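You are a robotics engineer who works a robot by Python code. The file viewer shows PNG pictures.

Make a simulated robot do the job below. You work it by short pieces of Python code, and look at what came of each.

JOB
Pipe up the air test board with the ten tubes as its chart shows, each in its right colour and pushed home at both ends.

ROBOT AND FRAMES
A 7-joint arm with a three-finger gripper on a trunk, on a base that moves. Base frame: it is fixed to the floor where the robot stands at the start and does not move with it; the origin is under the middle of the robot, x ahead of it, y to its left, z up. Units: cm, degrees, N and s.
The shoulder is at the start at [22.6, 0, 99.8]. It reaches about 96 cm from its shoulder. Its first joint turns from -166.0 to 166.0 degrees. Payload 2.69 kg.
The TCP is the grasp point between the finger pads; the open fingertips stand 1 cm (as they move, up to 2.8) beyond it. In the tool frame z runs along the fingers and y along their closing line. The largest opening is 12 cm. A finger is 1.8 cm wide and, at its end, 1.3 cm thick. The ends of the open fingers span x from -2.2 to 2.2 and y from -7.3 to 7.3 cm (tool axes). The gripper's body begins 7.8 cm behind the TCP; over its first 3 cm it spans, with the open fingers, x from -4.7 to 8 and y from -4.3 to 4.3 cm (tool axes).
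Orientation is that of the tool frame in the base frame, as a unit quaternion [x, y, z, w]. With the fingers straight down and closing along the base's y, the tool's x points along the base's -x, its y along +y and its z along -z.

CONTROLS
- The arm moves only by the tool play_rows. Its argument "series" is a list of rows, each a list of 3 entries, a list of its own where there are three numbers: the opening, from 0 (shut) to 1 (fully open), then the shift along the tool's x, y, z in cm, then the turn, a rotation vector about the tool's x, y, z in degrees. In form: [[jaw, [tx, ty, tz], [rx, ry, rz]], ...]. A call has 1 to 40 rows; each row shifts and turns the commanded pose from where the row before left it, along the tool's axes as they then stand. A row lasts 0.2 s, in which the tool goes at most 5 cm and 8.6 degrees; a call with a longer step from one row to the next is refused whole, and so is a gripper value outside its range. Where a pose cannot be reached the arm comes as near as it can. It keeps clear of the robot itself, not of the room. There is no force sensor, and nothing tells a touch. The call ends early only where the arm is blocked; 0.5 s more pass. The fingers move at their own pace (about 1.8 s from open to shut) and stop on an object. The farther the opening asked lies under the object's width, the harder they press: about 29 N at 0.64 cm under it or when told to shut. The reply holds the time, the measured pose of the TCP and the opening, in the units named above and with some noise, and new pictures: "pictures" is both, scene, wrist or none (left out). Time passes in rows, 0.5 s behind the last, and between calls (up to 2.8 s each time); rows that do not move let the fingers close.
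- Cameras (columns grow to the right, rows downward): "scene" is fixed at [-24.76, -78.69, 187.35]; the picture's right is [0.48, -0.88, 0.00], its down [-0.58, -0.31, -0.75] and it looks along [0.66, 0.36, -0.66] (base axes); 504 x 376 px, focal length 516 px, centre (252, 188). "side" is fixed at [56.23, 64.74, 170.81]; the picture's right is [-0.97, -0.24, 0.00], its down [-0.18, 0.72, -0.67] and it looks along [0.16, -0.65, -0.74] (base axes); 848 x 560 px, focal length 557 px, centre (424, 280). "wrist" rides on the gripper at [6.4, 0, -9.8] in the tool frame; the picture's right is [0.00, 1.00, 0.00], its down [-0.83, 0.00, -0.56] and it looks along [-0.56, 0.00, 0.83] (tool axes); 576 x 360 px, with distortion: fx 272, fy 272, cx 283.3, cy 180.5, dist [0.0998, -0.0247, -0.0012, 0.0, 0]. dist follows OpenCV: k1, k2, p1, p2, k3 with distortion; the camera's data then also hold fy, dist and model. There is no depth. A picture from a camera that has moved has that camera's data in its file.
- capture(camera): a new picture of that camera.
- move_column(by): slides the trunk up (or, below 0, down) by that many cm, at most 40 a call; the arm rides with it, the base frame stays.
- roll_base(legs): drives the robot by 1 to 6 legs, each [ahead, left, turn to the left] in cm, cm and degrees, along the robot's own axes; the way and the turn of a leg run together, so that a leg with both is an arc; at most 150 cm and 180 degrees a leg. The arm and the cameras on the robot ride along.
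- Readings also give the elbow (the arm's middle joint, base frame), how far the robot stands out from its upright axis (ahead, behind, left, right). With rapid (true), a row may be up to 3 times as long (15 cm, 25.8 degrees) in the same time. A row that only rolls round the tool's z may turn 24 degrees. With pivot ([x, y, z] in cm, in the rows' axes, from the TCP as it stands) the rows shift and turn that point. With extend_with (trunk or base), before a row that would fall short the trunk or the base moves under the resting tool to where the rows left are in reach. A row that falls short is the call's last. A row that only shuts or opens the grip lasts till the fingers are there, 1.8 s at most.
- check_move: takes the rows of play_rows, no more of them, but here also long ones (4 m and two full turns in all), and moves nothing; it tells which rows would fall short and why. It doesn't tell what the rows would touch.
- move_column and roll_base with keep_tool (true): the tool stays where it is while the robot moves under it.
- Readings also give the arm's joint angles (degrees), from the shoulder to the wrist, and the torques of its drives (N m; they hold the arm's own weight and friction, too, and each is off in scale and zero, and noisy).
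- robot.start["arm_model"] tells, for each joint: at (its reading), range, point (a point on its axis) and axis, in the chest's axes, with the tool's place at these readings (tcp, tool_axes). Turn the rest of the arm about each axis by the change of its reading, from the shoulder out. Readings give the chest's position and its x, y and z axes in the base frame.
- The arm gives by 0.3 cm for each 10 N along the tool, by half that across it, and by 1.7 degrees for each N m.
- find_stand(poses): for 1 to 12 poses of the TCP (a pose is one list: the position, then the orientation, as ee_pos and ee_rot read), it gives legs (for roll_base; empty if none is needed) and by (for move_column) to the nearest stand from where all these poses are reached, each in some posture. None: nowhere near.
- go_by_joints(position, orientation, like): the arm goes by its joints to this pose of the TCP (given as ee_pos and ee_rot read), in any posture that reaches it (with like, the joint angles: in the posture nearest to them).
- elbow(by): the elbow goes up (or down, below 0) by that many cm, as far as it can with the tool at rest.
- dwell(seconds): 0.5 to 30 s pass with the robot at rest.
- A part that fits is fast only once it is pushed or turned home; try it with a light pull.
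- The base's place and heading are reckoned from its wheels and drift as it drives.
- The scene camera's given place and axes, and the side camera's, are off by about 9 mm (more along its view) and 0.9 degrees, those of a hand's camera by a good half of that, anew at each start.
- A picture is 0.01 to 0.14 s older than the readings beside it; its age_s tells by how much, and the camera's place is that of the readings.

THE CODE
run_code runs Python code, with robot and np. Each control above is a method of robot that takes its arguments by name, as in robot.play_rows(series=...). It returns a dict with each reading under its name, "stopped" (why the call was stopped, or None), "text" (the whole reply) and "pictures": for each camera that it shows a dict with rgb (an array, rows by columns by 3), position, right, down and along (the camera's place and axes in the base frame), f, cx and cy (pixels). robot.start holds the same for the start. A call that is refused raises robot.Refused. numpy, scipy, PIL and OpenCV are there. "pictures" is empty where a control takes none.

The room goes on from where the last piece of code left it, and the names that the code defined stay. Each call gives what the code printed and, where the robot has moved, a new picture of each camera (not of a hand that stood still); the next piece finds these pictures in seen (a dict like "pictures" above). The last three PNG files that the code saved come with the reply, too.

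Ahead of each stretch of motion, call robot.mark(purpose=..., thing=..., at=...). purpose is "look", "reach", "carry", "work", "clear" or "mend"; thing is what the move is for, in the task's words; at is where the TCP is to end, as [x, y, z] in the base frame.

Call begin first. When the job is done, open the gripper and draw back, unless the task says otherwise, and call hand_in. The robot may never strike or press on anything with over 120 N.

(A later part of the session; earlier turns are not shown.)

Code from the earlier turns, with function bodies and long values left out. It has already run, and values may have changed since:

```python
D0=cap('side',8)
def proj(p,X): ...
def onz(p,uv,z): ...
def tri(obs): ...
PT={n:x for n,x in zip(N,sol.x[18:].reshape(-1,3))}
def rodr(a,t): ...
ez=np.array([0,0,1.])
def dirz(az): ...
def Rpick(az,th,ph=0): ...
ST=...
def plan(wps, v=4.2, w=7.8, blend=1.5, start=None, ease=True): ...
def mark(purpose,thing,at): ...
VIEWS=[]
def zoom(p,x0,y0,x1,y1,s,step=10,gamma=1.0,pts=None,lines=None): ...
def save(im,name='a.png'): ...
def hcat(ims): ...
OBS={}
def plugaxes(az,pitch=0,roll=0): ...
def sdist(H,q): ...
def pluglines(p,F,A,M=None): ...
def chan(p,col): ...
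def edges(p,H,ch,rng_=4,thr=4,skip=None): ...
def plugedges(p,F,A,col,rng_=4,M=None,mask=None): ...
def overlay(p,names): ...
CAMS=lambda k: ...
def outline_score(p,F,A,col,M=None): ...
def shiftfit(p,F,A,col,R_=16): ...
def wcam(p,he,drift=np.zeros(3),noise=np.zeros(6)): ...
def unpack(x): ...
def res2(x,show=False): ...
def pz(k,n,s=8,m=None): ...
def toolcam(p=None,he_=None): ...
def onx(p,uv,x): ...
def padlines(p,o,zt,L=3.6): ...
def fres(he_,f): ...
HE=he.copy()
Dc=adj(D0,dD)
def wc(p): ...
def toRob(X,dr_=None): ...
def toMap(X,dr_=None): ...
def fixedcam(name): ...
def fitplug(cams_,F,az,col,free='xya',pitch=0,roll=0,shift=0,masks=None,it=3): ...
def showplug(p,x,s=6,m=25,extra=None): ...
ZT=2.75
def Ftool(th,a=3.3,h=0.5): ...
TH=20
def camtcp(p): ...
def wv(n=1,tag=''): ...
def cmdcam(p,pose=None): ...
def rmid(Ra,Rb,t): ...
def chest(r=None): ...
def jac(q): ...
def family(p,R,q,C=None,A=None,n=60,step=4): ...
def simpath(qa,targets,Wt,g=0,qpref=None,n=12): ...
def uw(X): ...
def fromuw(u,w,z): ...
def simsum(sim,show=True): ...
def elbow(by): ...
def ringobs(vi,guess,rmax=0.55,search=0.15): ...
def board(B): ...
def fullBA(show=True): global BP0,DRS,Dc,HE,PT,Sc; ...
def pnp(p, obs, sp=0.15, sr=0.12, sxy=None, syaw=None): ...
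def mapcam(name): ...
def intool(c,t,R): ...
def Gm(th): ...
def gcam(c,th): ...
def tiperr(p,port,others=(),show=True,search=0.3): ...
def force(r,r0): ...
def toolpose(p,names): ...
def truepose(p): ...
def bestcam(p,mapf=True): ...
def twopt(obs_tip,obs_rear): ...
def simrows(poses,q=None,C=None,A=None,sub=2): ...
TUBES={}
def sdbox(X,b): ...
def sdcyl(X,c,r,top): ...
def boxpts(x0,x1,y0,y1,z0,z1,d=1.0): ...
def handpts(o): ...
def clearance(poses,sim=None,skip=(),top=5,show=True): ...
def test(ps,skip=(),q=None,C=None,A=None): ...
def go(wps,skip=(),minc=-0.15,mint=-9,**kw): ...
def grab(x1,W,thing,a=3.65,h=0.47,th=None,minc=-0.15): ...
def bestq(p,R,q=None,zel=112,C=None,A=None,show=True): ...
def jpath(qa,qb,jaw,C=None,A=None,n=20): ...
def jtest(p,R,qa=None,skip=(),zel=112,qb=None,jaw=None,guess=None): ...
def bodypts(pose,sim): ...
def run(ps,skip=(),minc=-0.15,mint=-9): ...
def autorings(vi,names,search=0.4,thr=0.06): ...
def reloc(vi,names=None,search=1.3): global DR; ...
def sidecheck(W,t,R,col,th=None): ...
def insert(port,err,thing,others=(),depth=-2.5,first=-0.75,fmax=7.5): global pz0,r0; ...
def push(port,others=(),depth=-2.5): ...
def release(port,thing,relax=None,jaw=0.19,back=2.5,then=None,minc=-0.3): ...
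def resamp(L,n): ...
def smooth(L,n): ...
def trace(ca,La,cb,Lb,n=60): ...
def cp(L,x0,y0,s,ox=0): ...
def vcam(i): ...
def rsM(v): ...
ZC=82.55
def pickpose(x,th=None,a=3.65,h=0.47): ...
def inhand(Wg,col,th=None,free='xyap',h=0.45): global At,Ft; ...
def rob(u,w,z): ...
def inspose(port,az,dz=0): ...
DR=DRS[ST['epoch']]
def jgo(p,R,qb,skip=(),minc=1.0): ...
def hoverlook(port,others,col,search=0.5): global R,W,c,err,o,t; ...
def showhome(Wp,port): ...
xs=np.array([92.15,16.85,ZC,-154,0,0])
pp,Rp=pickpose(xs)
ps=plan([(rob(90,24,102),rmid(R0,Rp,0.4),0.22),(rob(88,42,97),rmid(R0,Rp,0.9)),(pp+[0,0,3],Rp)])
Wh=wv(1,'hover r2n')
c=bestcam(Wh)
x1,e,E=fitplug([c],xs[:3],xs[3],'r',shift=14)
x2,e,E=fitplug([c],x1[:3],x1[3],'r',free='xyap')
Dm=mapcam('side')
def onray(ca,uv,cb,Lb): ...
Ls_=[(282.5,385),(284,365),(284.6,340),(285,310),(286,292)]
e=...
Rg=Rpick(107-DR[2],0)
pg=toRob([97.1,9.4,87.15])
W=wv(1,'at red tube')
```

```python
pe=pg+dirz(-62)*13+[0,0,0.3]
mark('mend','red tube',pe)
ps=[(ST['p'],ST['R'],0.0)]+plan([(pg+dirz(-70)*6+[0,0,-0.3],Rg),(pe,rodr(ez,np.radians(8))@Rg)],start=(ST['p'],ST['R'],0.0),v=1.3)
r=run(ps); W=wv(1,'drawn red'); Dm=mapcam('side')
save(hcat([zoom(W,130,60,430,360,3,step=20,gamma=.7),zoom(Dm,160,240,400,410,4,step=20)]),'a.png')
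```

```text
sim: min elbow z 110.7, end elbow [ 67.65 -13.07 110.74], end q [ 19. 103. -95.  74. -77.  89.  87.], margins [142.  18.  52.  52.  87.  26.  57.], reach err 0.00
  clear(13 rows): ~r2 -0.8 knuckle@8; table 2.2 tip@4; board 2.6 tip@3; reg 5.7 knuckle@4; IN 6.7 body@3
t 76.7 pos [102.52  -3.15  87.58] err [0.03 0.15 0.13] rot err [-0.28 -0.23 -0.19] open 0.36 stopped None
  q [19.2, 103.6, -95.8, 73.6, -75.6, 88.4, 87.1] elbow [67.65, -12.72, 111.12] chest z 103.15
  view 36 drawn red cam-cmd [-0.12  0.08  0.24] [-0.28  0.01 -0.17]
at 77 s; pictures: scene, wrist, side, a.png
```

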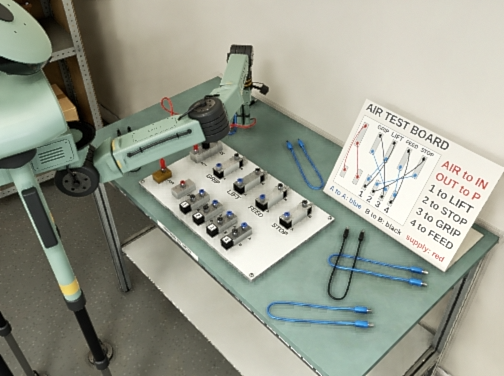

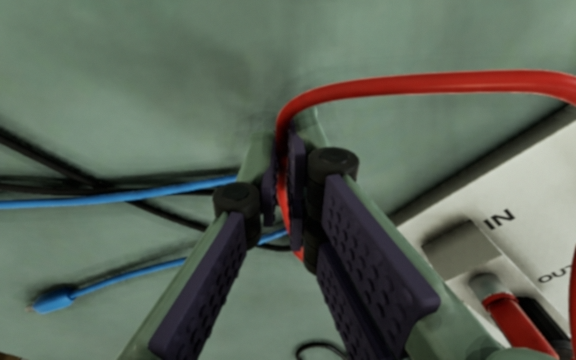

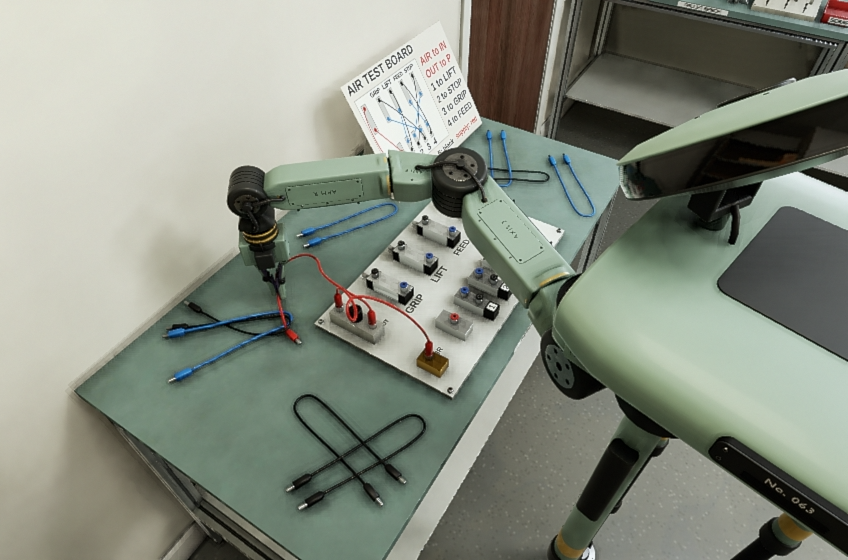

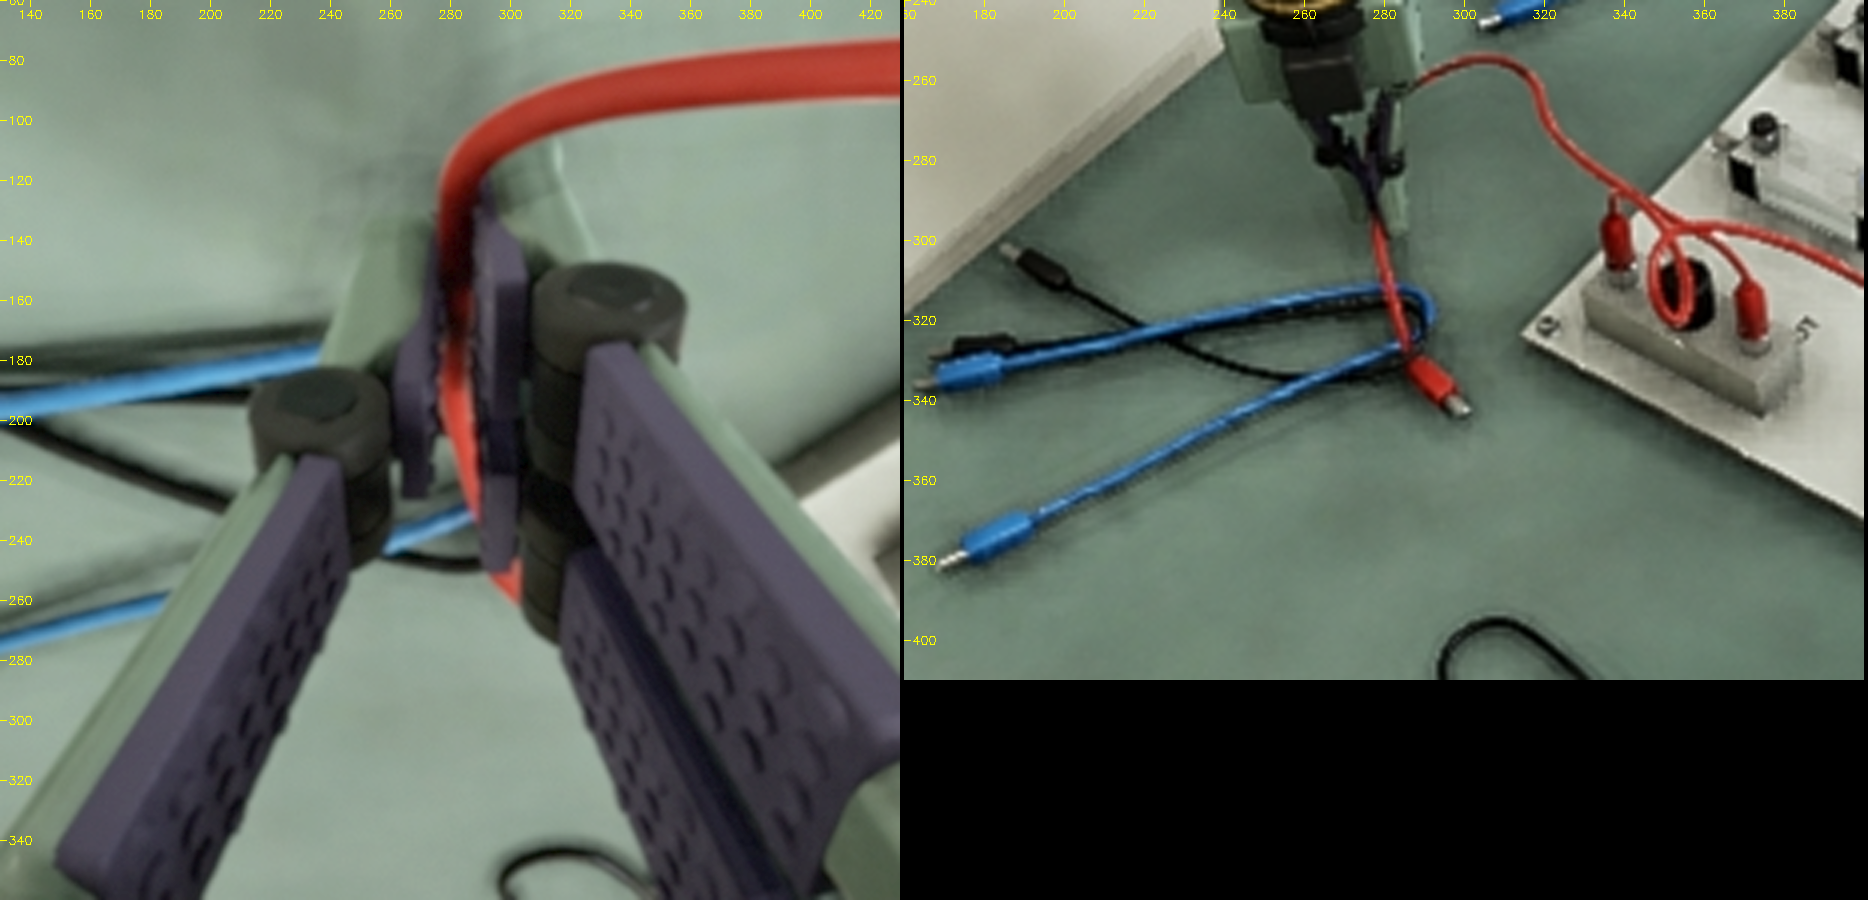

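```python
pl=ST['p']+dirz(118)*4+[0,0,12]
mark('mend','red tube',pl)
r=go([(ST['p']+dirz(118)*3+[0,0,5],ST['R']),(pl,ST['R'])],v=1.6); W=wv(1,'lifted red'); Dm=mapcam('side'); Sm=mapcam('scene')
save(hcat([zoom(W,130,60,430,360,3,step=20,gamma=.7),zoom(Dm,160,220,400,410,4,step=20)]),'a.png')
```

```text
sim: min elbow z 111.5, end elbow [ 67.2  -11.52 115.62], end q [ 18. 110. -85.  73. -72. 100.  91.], margins [144.  14.  52.  71.  89.  15.  81.], reach err 0.00
  clear(10 rows): ~r2 -0.1 tip@2; table 3.3 tip@0; board 7.2 tip@0; reg 8.3 tip@2; IN 9.3 tip@4
t 79.2 pos [100.63   0.14  99.3 ] err [ 0.02 -0.09 -0.15] rot err [ 0.19 -0.12  0.23] open 0.36 stopped None
  q [18.4, 112.8, -89.0, 72.8, -68.2, 97.4, 89.3] elbow [67.0, -11.13, 116.96] chest z 103.15
  view 37 lifted red cam-cmd [-0.03  0.04  0.06] [0.1  0.09 0.19]
at 79 s; pictures: scene, wrist, side, a.png
```

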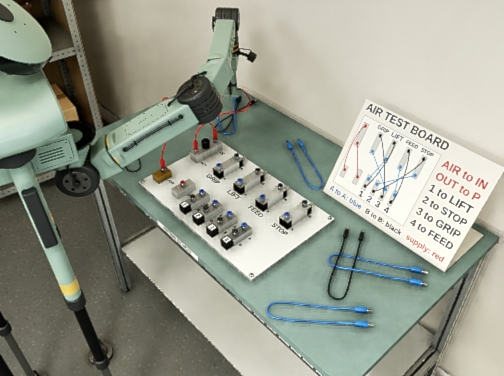

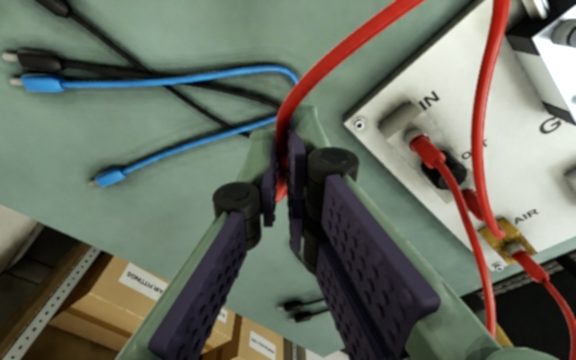

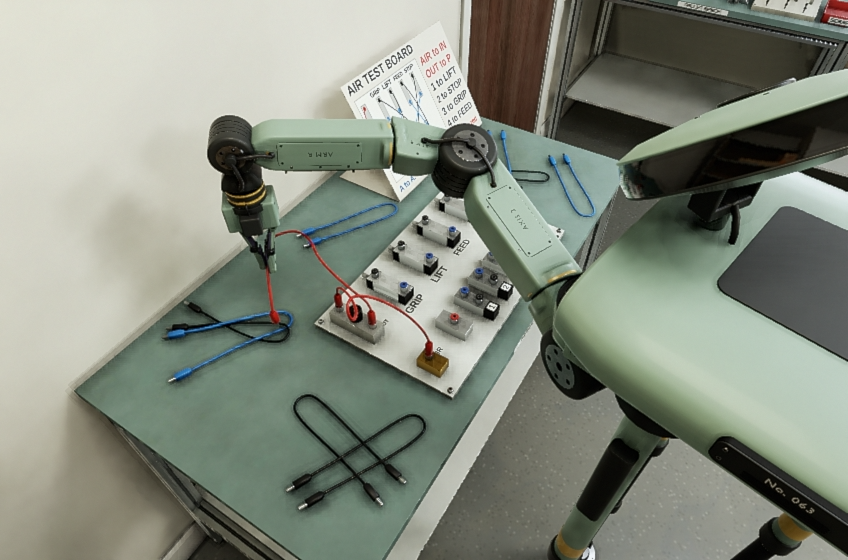

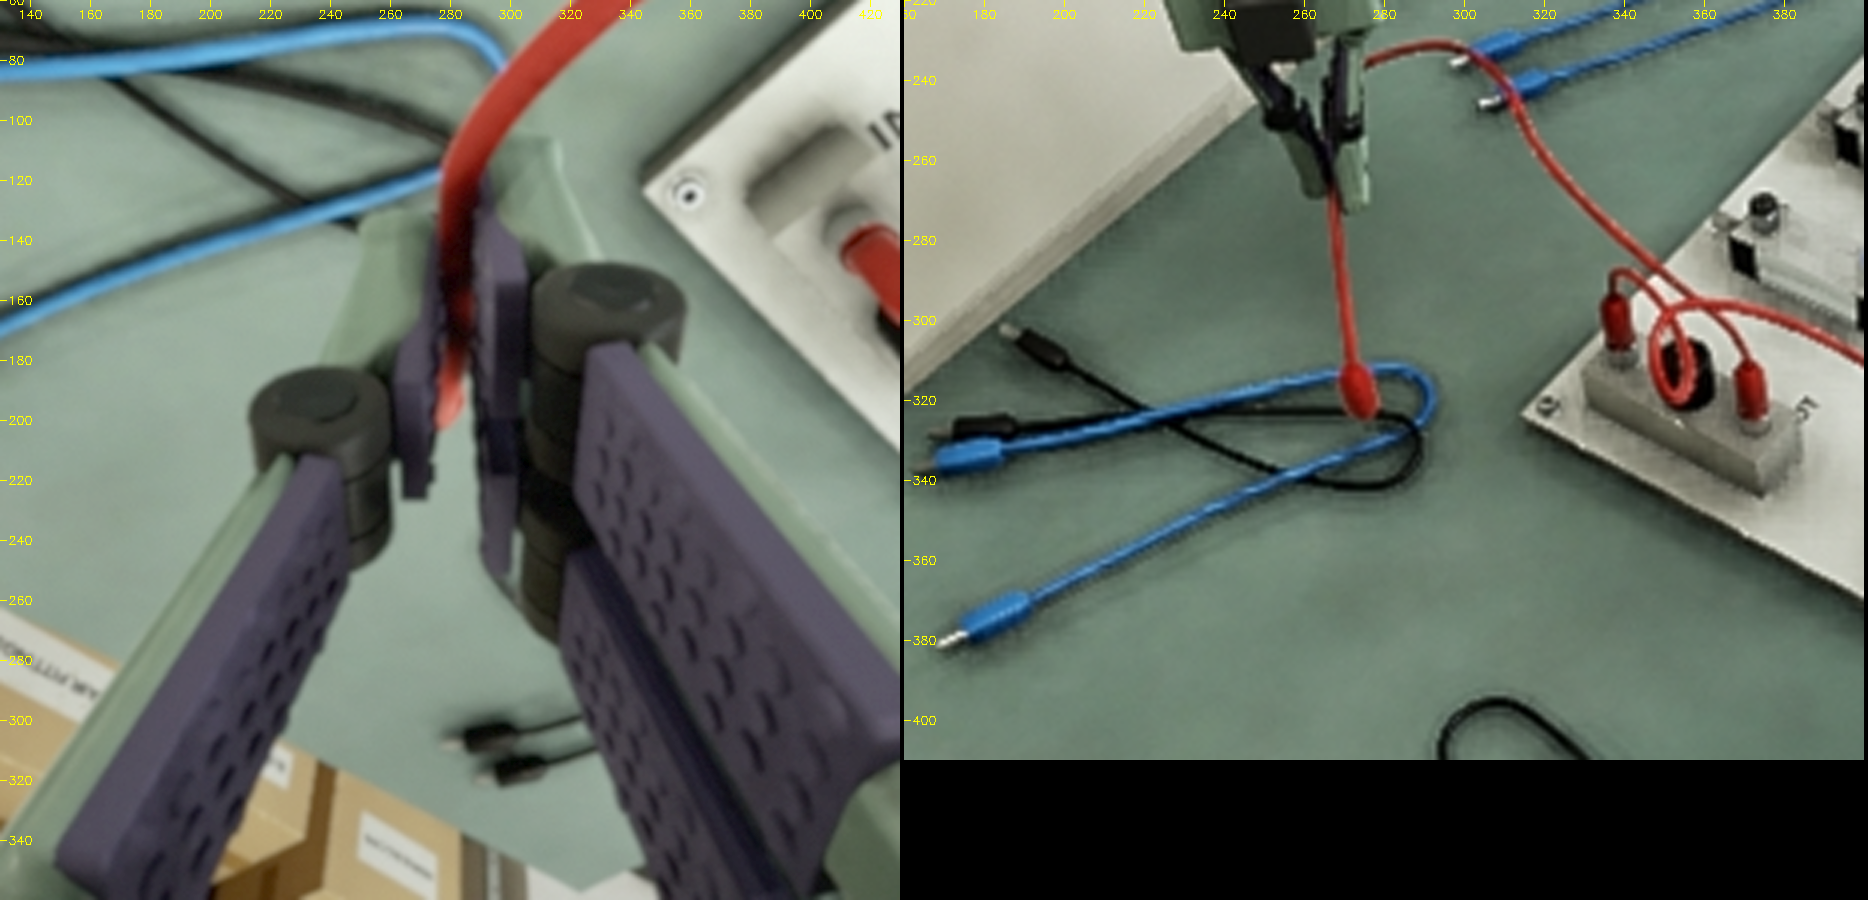

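```python
Rl=Rpick(92-DR[2],0); pl=rob(99.5,16,86.3)
mark('mend','red tube',pl)
ps=plan([(rob(98.5,21,95),rmid(ST['R'],Rl,0.7)),(rob(99,18.5,89),Rl),(pl,Rl)],v=2.5); ps+=[(pl,Rl,0.0),(pl,Rl,0.22)]; ps+=plan([(pl+[0,0,3.5],Rl),(pl+dirz(92)*3+[0,0,7],Rpick(92,12))],start=ps[-1],v=2.5)
r=run(ps); W=wv(1,'laid red'); Dm=mapcam('side')
save(hcat([zoom(W,130,60,430,360,3,step=20,gamma=.7),zoom(Dm,200,200,400,370,5,step=20)]),'a.png')
```

```text
sim: min elbow z 109.0, end elbow [ 62.75 -17.03 110.64], end q [ 30. 102. -87.  62. -69.  98.  91.], margins [133.  13.  54.  60.  84.  17.  76.], reach err 0.00
  clear(19 rows): table 1.6 tip@13; ~r2 3.7 tip@1; board 7.8 tip@13; IN 9.7 tip@2; c1 10.2 knuckle@13
t 84.1 pos [ 98.02 -14.74  93.26] err [-0.19  0.09 -0.04] rot err [0.1  0.01 0.28] open 2.65 stopped None
  q [29.8, 104.2, -90.2, 62.6, -65.2, 96.4, 90.3] elbow [62.55, -16.68, 111.54] chest z 102.8
  view 38 laid red cam-cmd [-0.22  0.28  0.21] [-0.06  0.07  0.31]
at 84 s; pictures: scene, wrist, side, a.png
```

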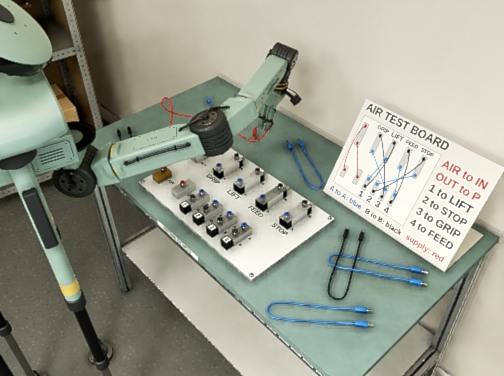

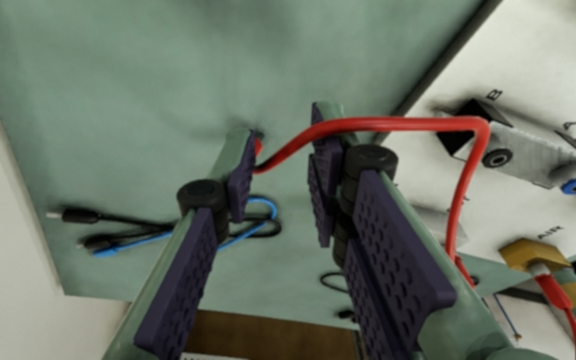

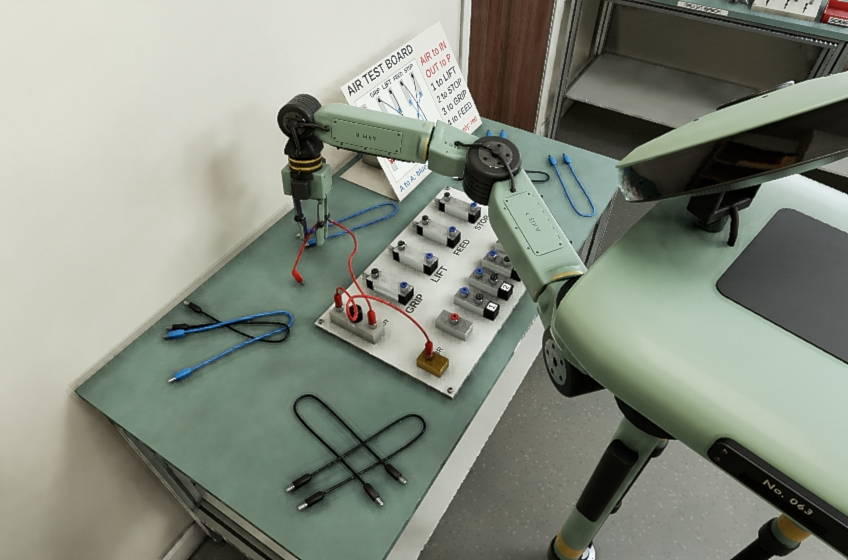

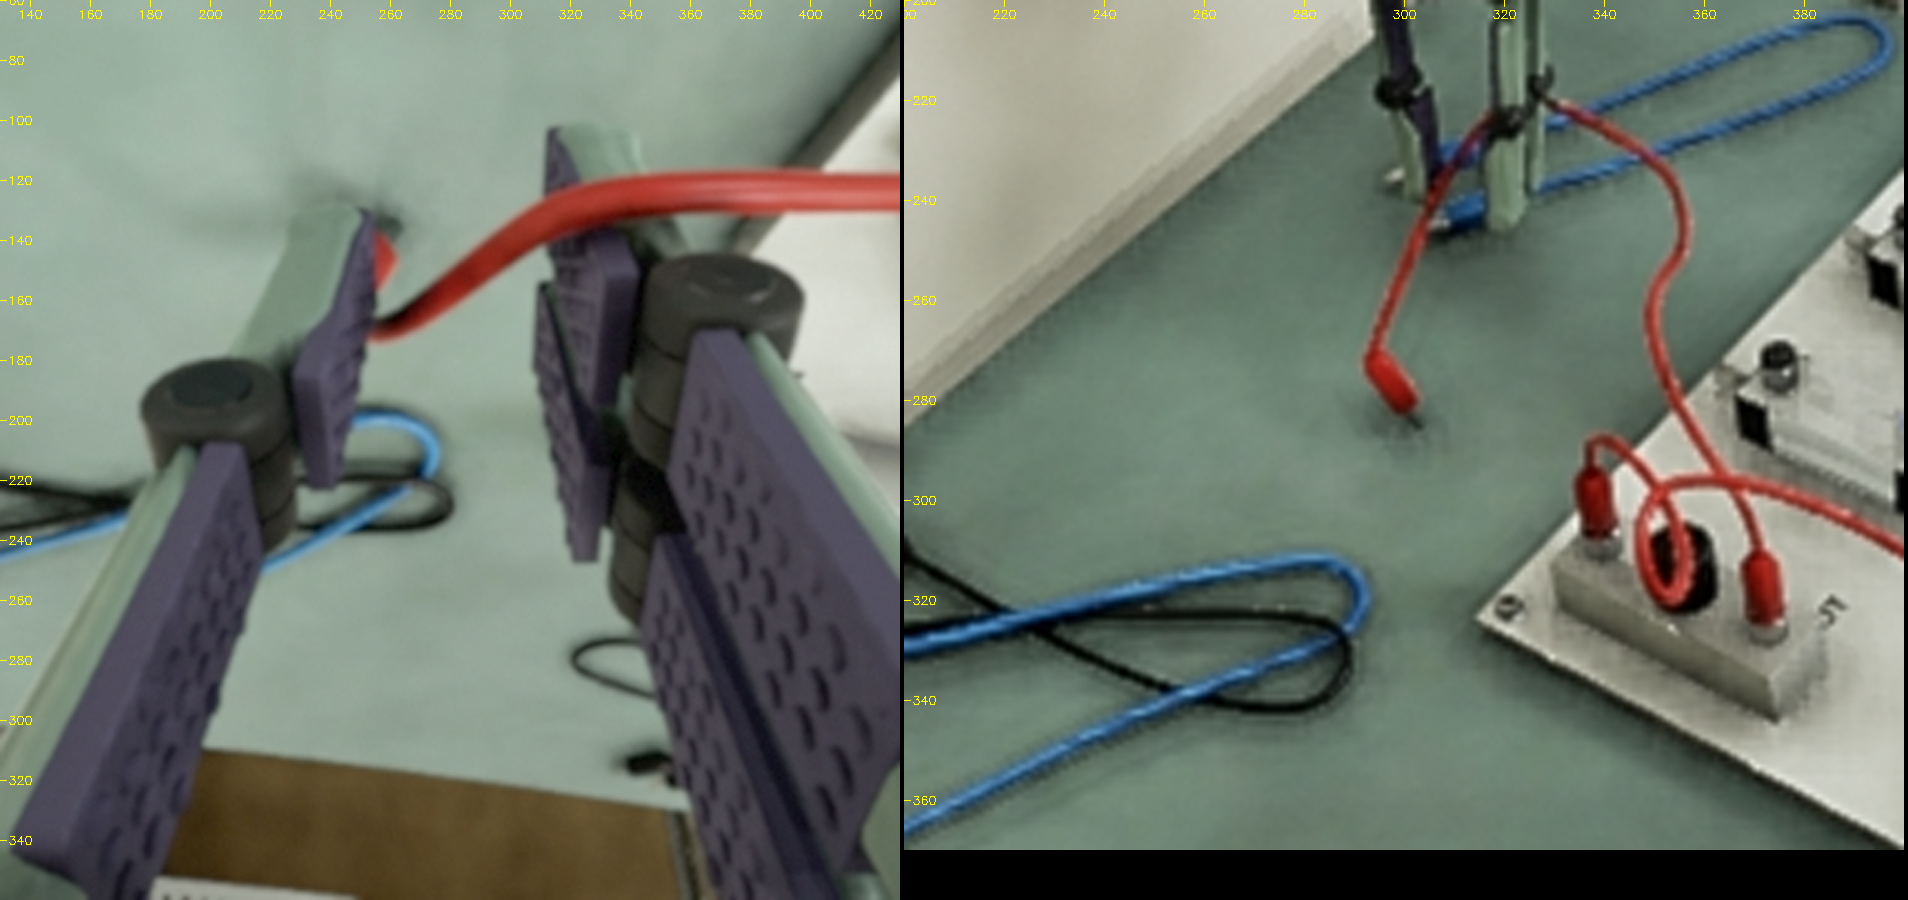

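```python
mark('mend','red tube',ST['p']+[0,0,9])
r=go([(ST['p']+[0.5,0.5,9],ST['R'],0.3)],v=2.0); W=wv(1,'off red'); Dm=mapcam('side'); Sm=mapcam('scene')
save(hcat([zoom(W,130,0,430,300,3,step=20,gamma=.7),zoom(Dm,240,200,400,340,6,step=20)]),'a.png')
save(zoom(Sm,180,80,300,170,8),'b.png')
```

```text
sim: min elbow z 112.0, end elbow [ 64.38 -13.77 115.91], end q [ 24. 111. -89.  51. -61. 104.  88.], margins [135.  13.  57.  49.  99.  11.  82.], reach err 0.00
  clear(7 rows): table 9.0 tip@0; ~r2 10.3 tip@0; board 10.8 tip@0; c1 11.0 tip@0; wall 11.5 wrist@5
t 85.8 pos [ 98.61 -14.24 102.25] err [-0.1   0.09 -0.05] rot err [0.1  0.01 0.28] open 3.51 stopped None
  q [24.5, 110.6, -87.9, 51.4, -62.4, 105.1, 87.7] elbow [64.66, -13.82, 115.43] chest z 102.8
  view 39 off red cam-cmd [-0.03  0.14  0.04] [ 0.02 -0.07  0.29]
at 86 s; pictures: scene, wrist, side, a.png, b.png
```

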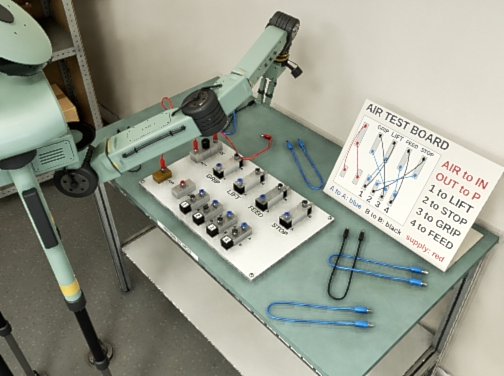

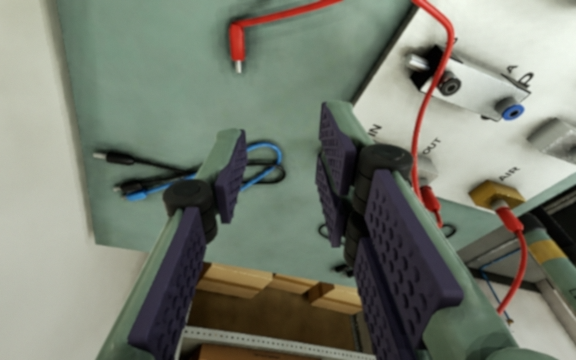

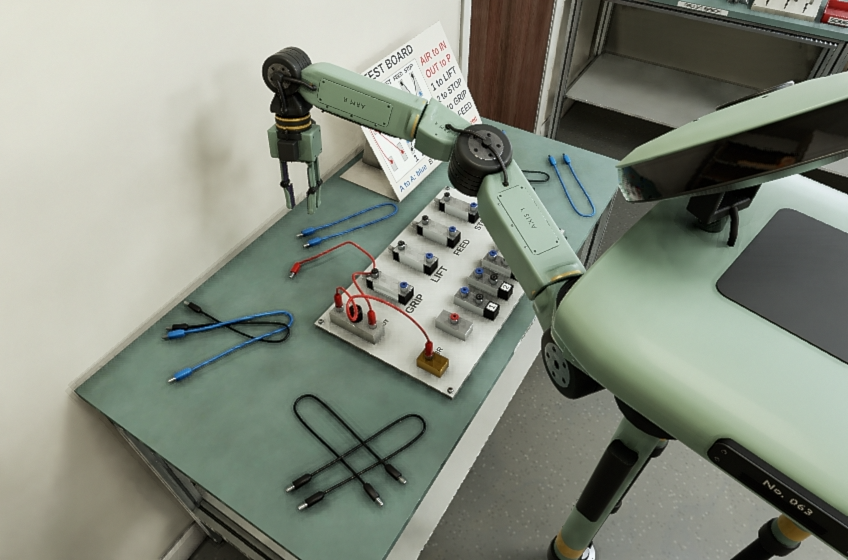

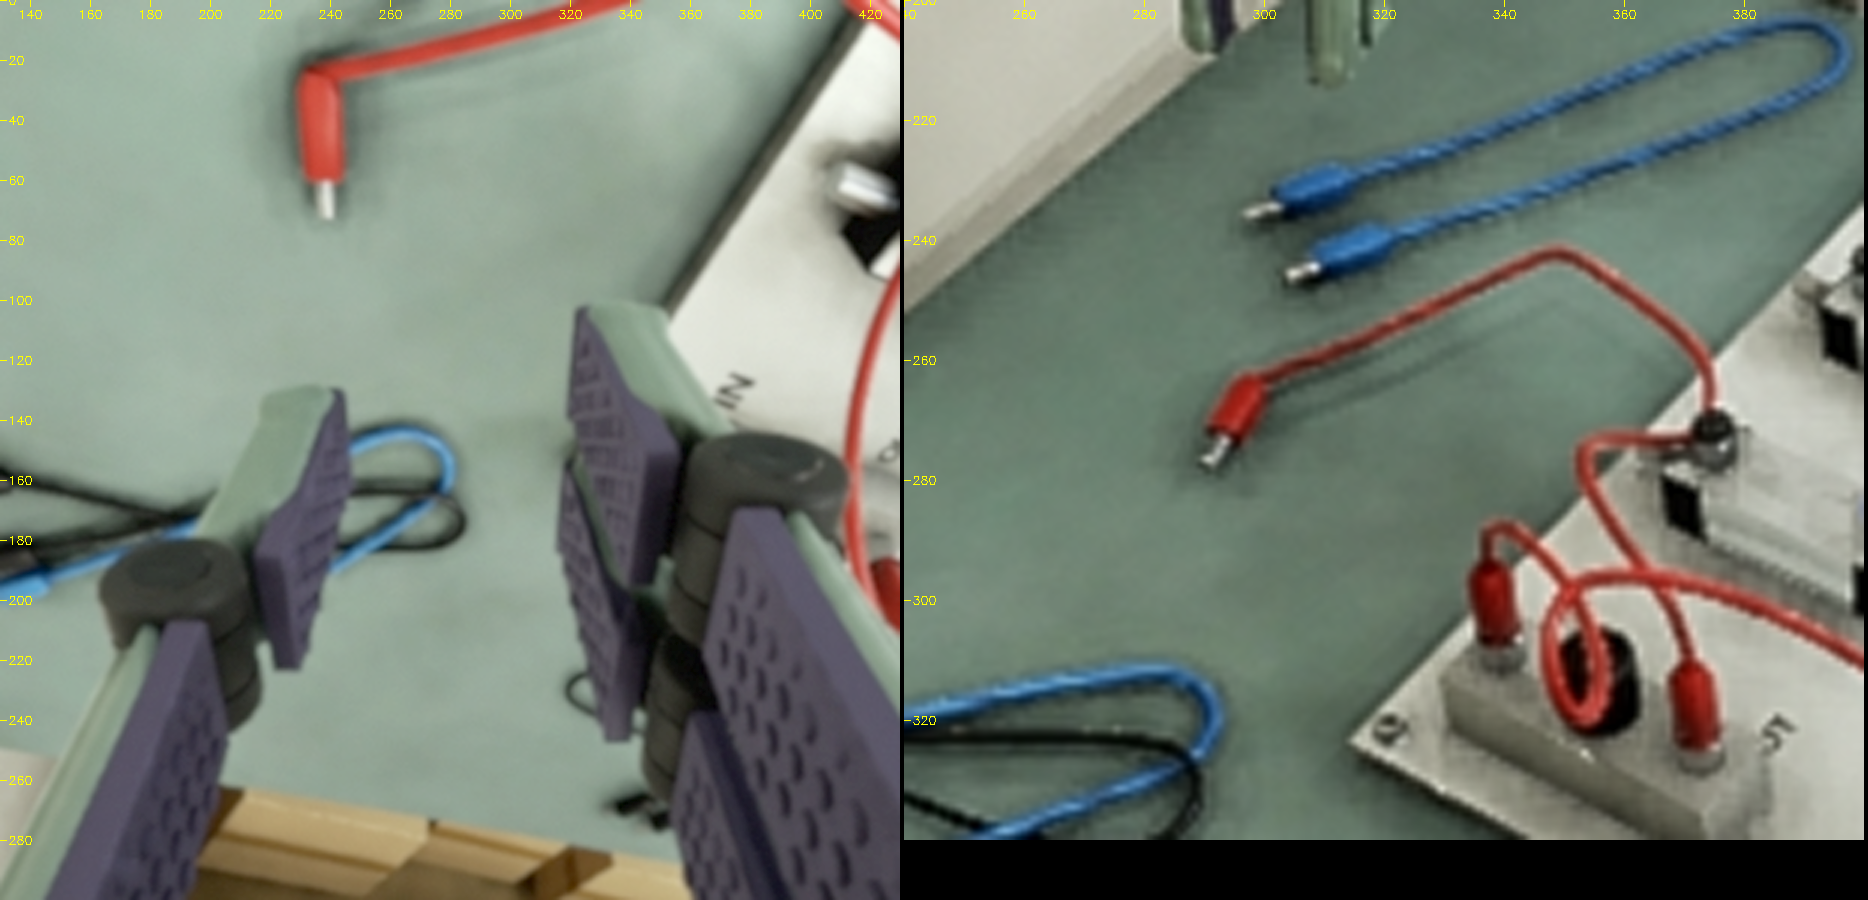

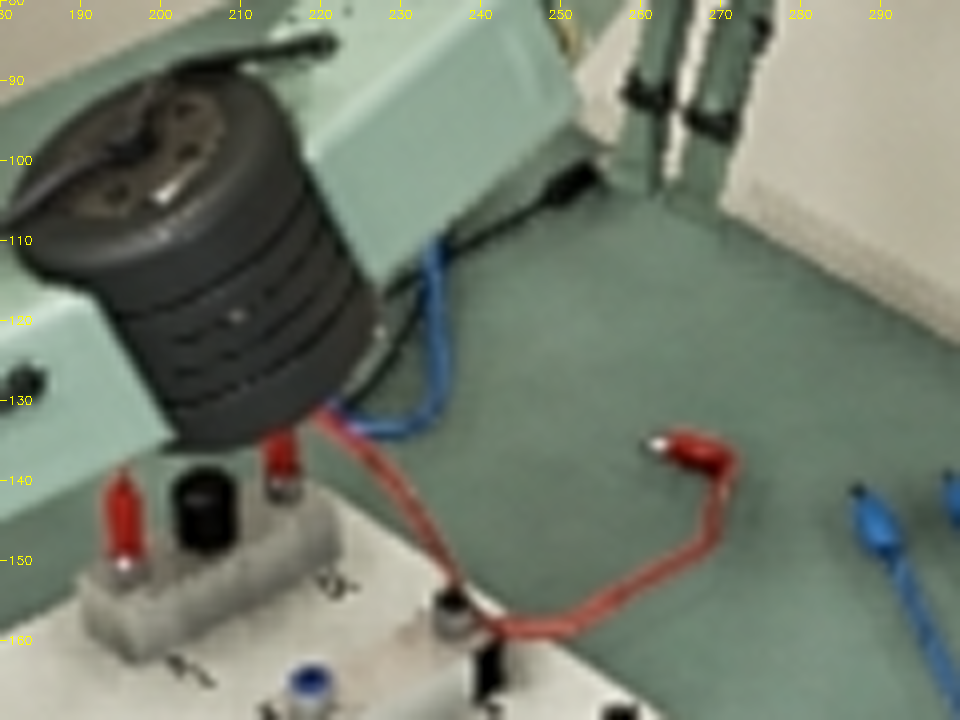

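```python
c=bestcam(W)
x=twopt([(c,np.array([239,71.])),(Dm,np.array([290.5,277.5]))],[(c,np.array([236,25.])),(Dm,np.array([298.5,263.]))]); print(x)
x,e,E=fitplug([c,Dm],x[:3],x[3],'r',free='xyzap',pitch=x[4],shift=2); print(x,e,uw(x[:3]))
xs=x.copy(); xs[2]=ZC; xs[4]=0; pp,Rp=pickpose(xs,a=3.0); TUBES.pop('r2')
mark('reach','red tube',pp)
r=go([(pp+[0,0,3],Rp,0.21)],v=3.5); Wh=wv(1,'hover r2n b'); c=bestcam(Wh)
x1,e,E=fitplug([c],xs[:3],xs[3],'r',shift=14); print(x1,e)
x2,e,E=fitplug([c],x1[:3],x1[3],'r',free='xyap'); print(x2,e)
save(showplug(c,x2,7,45),'a.png')
```

```text
len 4.24 [0.6 0.3] [0.1 0.1]
[103.8   -9.66  82.71  88.16   4.7    0.  ]
[103.76  -9.63  82.69  89.03   4.08   0.  ] 0.5683105282990968 [101.42  23.97  82.69]
  sim: min elbow z 107.9, end elbow [ 66.98 -14.28 107.91], end q [ 21.  98. -93.  49. -62.  94.  88.], margins [140.  14.  54.  47. 102.  11.  83.], reach err 0.00
  clear(6 rows): table 3.1 tip@5; wall 7.6 wrist@5; board 10.7 tip@5; reg 12.3 tip@3; c1 13.2 tip@3
t 87.5 pos [102.72 -12.71  88.44] err [0.01 0.11 0.02] rot err [-0.13 -0.12 -0.28] open 2.62 stopped None
  q [21.6, 97.6, -91.2, 49.3, -63.5, 94.8, 88.9] elbow [66.97, -14.25, 107.26] chest z 102.81
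  view 40 hover r2n b cam-cmd [-0.11  0.1  -0.01] [-0.1   0.09 -0.17]
[103.78  -9.53  82.55  89.2    0.     0.  ] 0.4097896449233894
[103.77  -9.56  82.55  89.3    4.16   0.  ] 0.40860797762133183
at 87 s; pictures: scene, wrist, side, a.png
```

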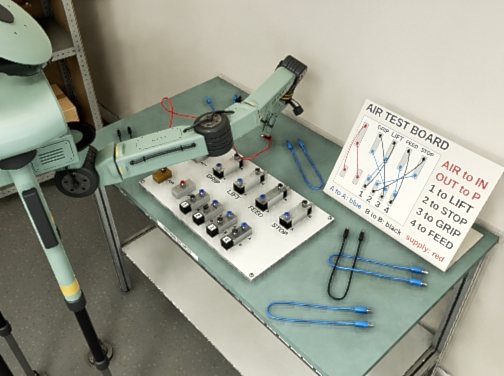

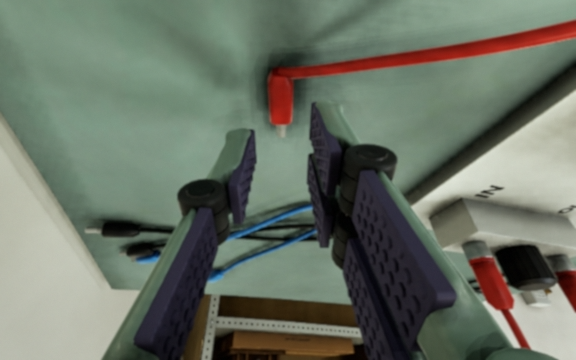

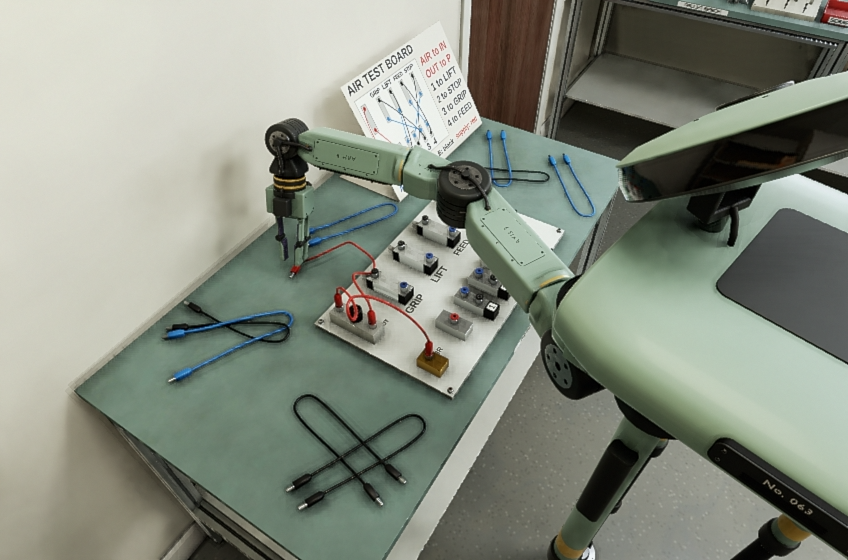

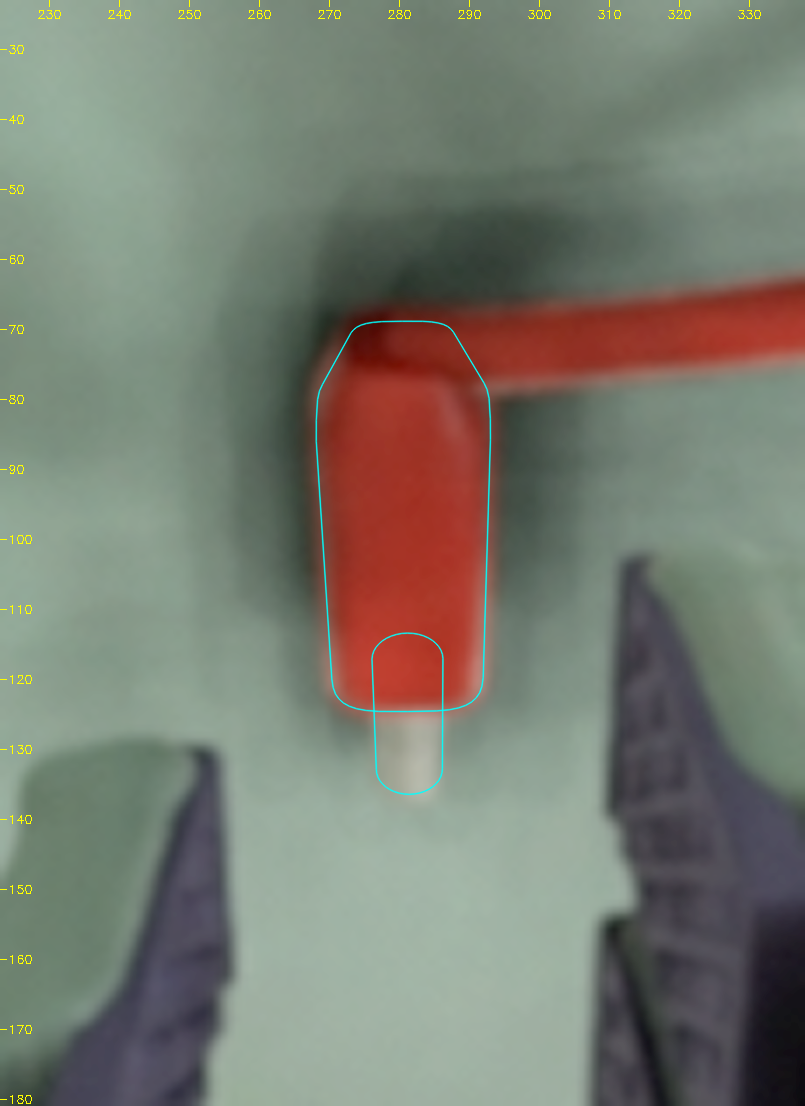

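```python
x1[4]=1.5
pp,Rp=pickpose(x1,a=2.3,h=0.5); t,R=truepose(Wh); pc=pp-(t-ST['p']); Rc=ST['R']@R.T@Rp; sb=-dirz(x1[3]-DR[2])
mark('reach','red tube',pc+sb*1.2)
r=go([(pc+[0,0,1.3],Rc,0.19),(pc,Rc),(pc+sb*1.3,Rc,0.17)],v=1.0,blend=0.2)
W=wv(1,'at r2n'); cw=gcam(toolcam(W,HE),TH)
xa,e,E=fitplug([cw],Gm(TH)@Ftool(TH,3.2,.47),0,'r',free='xya',shift=12); print(Gm(TH).T@xa[:3],xa[3],e,'a=',xa[0]-(Gm(TH)@[2.2,0,ZT])[0])
save(showplug(cw,xa,7,35),'a.png')
```

```text
sim: min elbow z 106.3, end elbow [ 67.   -14.54 106.27], end q [ 22.  96. -93.  49. -65.  93.  88.], margins [142.  27.  54.  47.  99.  20.  82.], reach err 0.00
  clear(7 rows): table 0.2 tip@6; wall 7.5 wrist@6; board 10.0 tip@3; reg 12.3 tip@2; 2A 12.6 elbow@5
t 89.4 pos [102.74 -13.28  85.32] err [-0.03  0.06 -0.09] rot err [ 0.1   0.21 -0.04] open 2.1 stopped None
  q [21.5, 95.8, -92.7, 49.5, -65.2, 92.8, 87.7] elbow [67.08, -14.57, 105.96] chest z 102.8
  view 41 at r2n cam-cmd [-0.05  0.01  0.09] [0.02 0.26 0.08]
[-0.55 -0.04  3.25] 3.270248723513206 0.5601693149358171 a= 2.7556533283824893
at 89 s; pictures: scene, wrist, side, a.png
```

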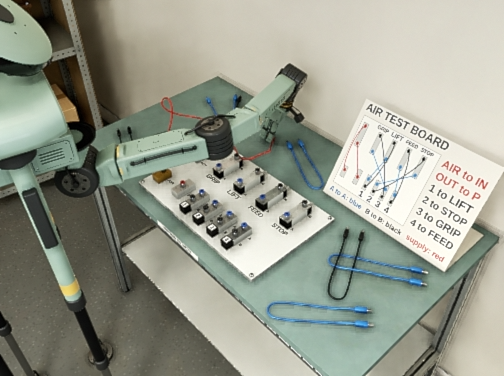

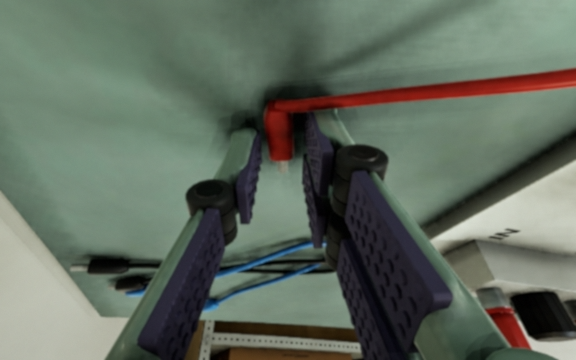

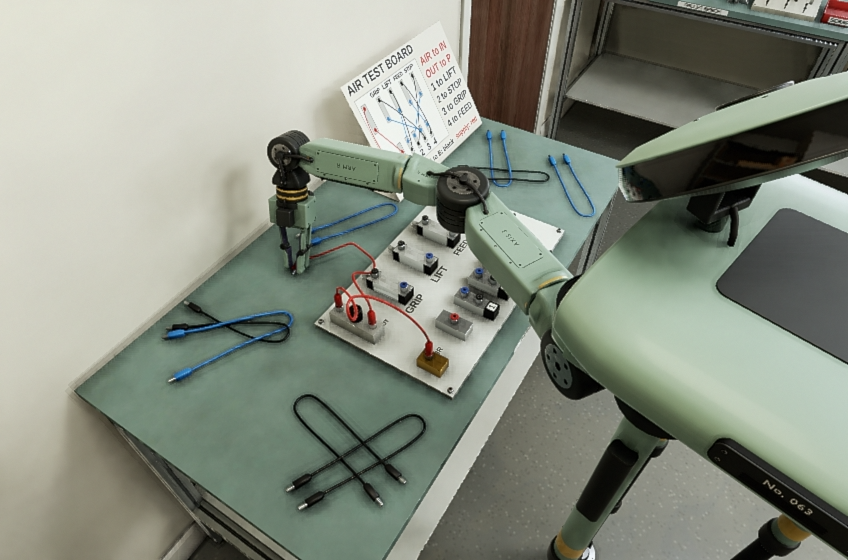

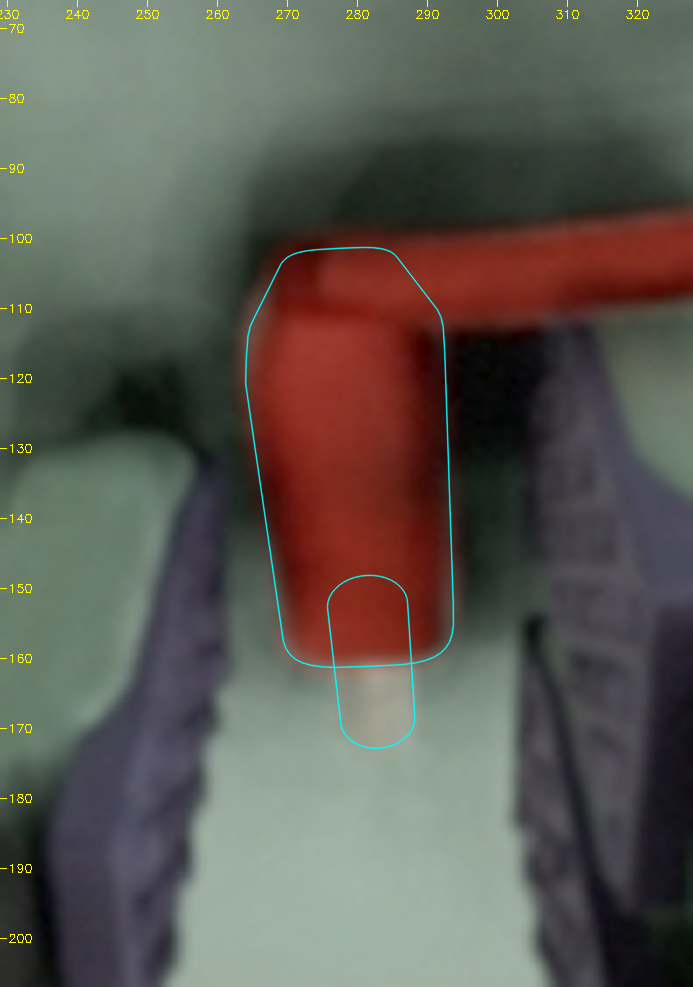

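```python
def blockz(vi,port,du,dw,zs):
    cc=pnp(VIEWS[vi],OBS[vi])[0]; L=[]
    for z,col in zip(zs,((255,255,0),(0,255,255),(255,0,255))):
        u,w,_=uw(PT[port]); L.append((proj(cc,[fromuw(u+a,w+b,PT[port][2]-z) for a,b in((du[0],-dw),(du[1],-dw),(du[1],dw),(du[0],dw),(du[0],-dw))]),col))
    return cc,L
c27=pnp(VIEWS[27],OBS[27])[0]
save(hcat([zoom(VIEWS[27],205,230,300,300,8),zoom(dict(Dc,rgb=D0['rgb']),428,300,482,348,12)]),'a.png')
c10=pnp(VIEWS[10],OBS[10])[0]
for z in (1.1,1.25,1.4): print(z,uw(onz(c10,(281,236.5),PT['IN'][2]-z)-PT['IN']),uw(onz(Dc,(345,326.0),PT['IN'][2]-z)-PT['IN']))
```

```text
1.1 [-0.02 -2.   -1.1 ] [-3.7   3.07 -1.1 ]
1.25 [-0.02 -1.93 -1.25] [-3.62  2.98 -1.25]
1.4 [-0.02 -1.86 -1.4 ] [-3.53  2.9  -1.4 ]
at 89 s; pictures: a.png
```

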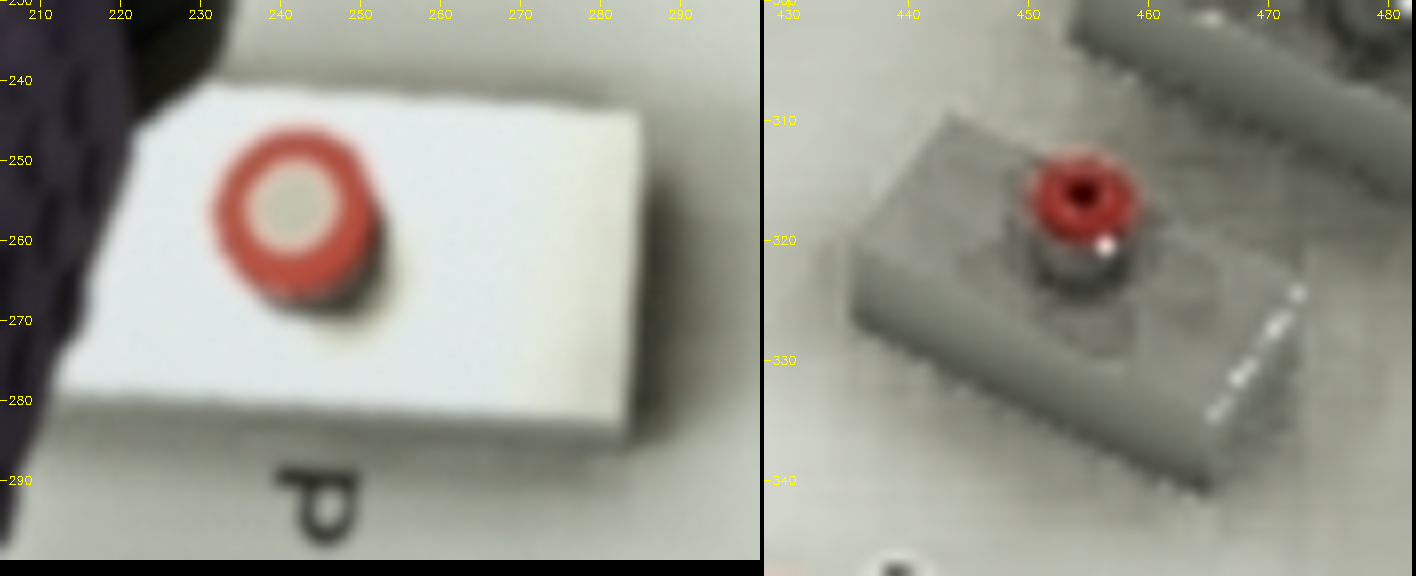

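```python
for z in (1.0,1.2,1.4,1.6):
    f=lambda c_,uv:uw(onz(c_,uv,PT['P'][2]-z)-PT['P'])[:2]
    print(z,'wrist',f(c27,(250,241.3)),f(c27,(250,281)),f(c27,(284,262)),'side',f(Dc,(443.3,309.7)),f(Dc,(435.3,320.3)),f(Dc,(465.3,334.7)),f(Dc,(472.7,324)))
for z in (1.0,1.2,1.4): print(z,np.linalg.norm(uw(onz(c10,(281,222.7),PT['IN'][2]-z)-PT['IN'])[:2]))
```

```text
1.0 wrist [0.38 1.44] [ 0.78 -1.68] [ 3.37 -0.07] side [ 3.11 -0.98] [3.07 2.13] [-3.61  2.13] [-3.57 -0.88]
1.2 wrist [0.35 1.49] [ 0.76 -1.65] [ 3.37 -0.03] side [ 3.19 -1.13] [3.15 2.  ] [-3.54  1.99] [-3.5  -1.02]
1.4 wrist [0.32 1.54] [ 0.74 -1.63] [3.37 0.01] side [ 3.27 -1.27] [3.23 1.86] [-3.48  1.86] [-3.44 -1.17]
1.6 wrist [0.3  1.59] [ 0.71 -1.61] [3.37 0.05] side [ 3.35 -1.42] [3.31 1.72] [-3.41  1.72] [-3.37 -1.31]
1.0 1.036395884815376
1.2 0.9321911714346611
1.4 0.827994770370099
at 89 s; pictures: none, as the robot has not moved
```

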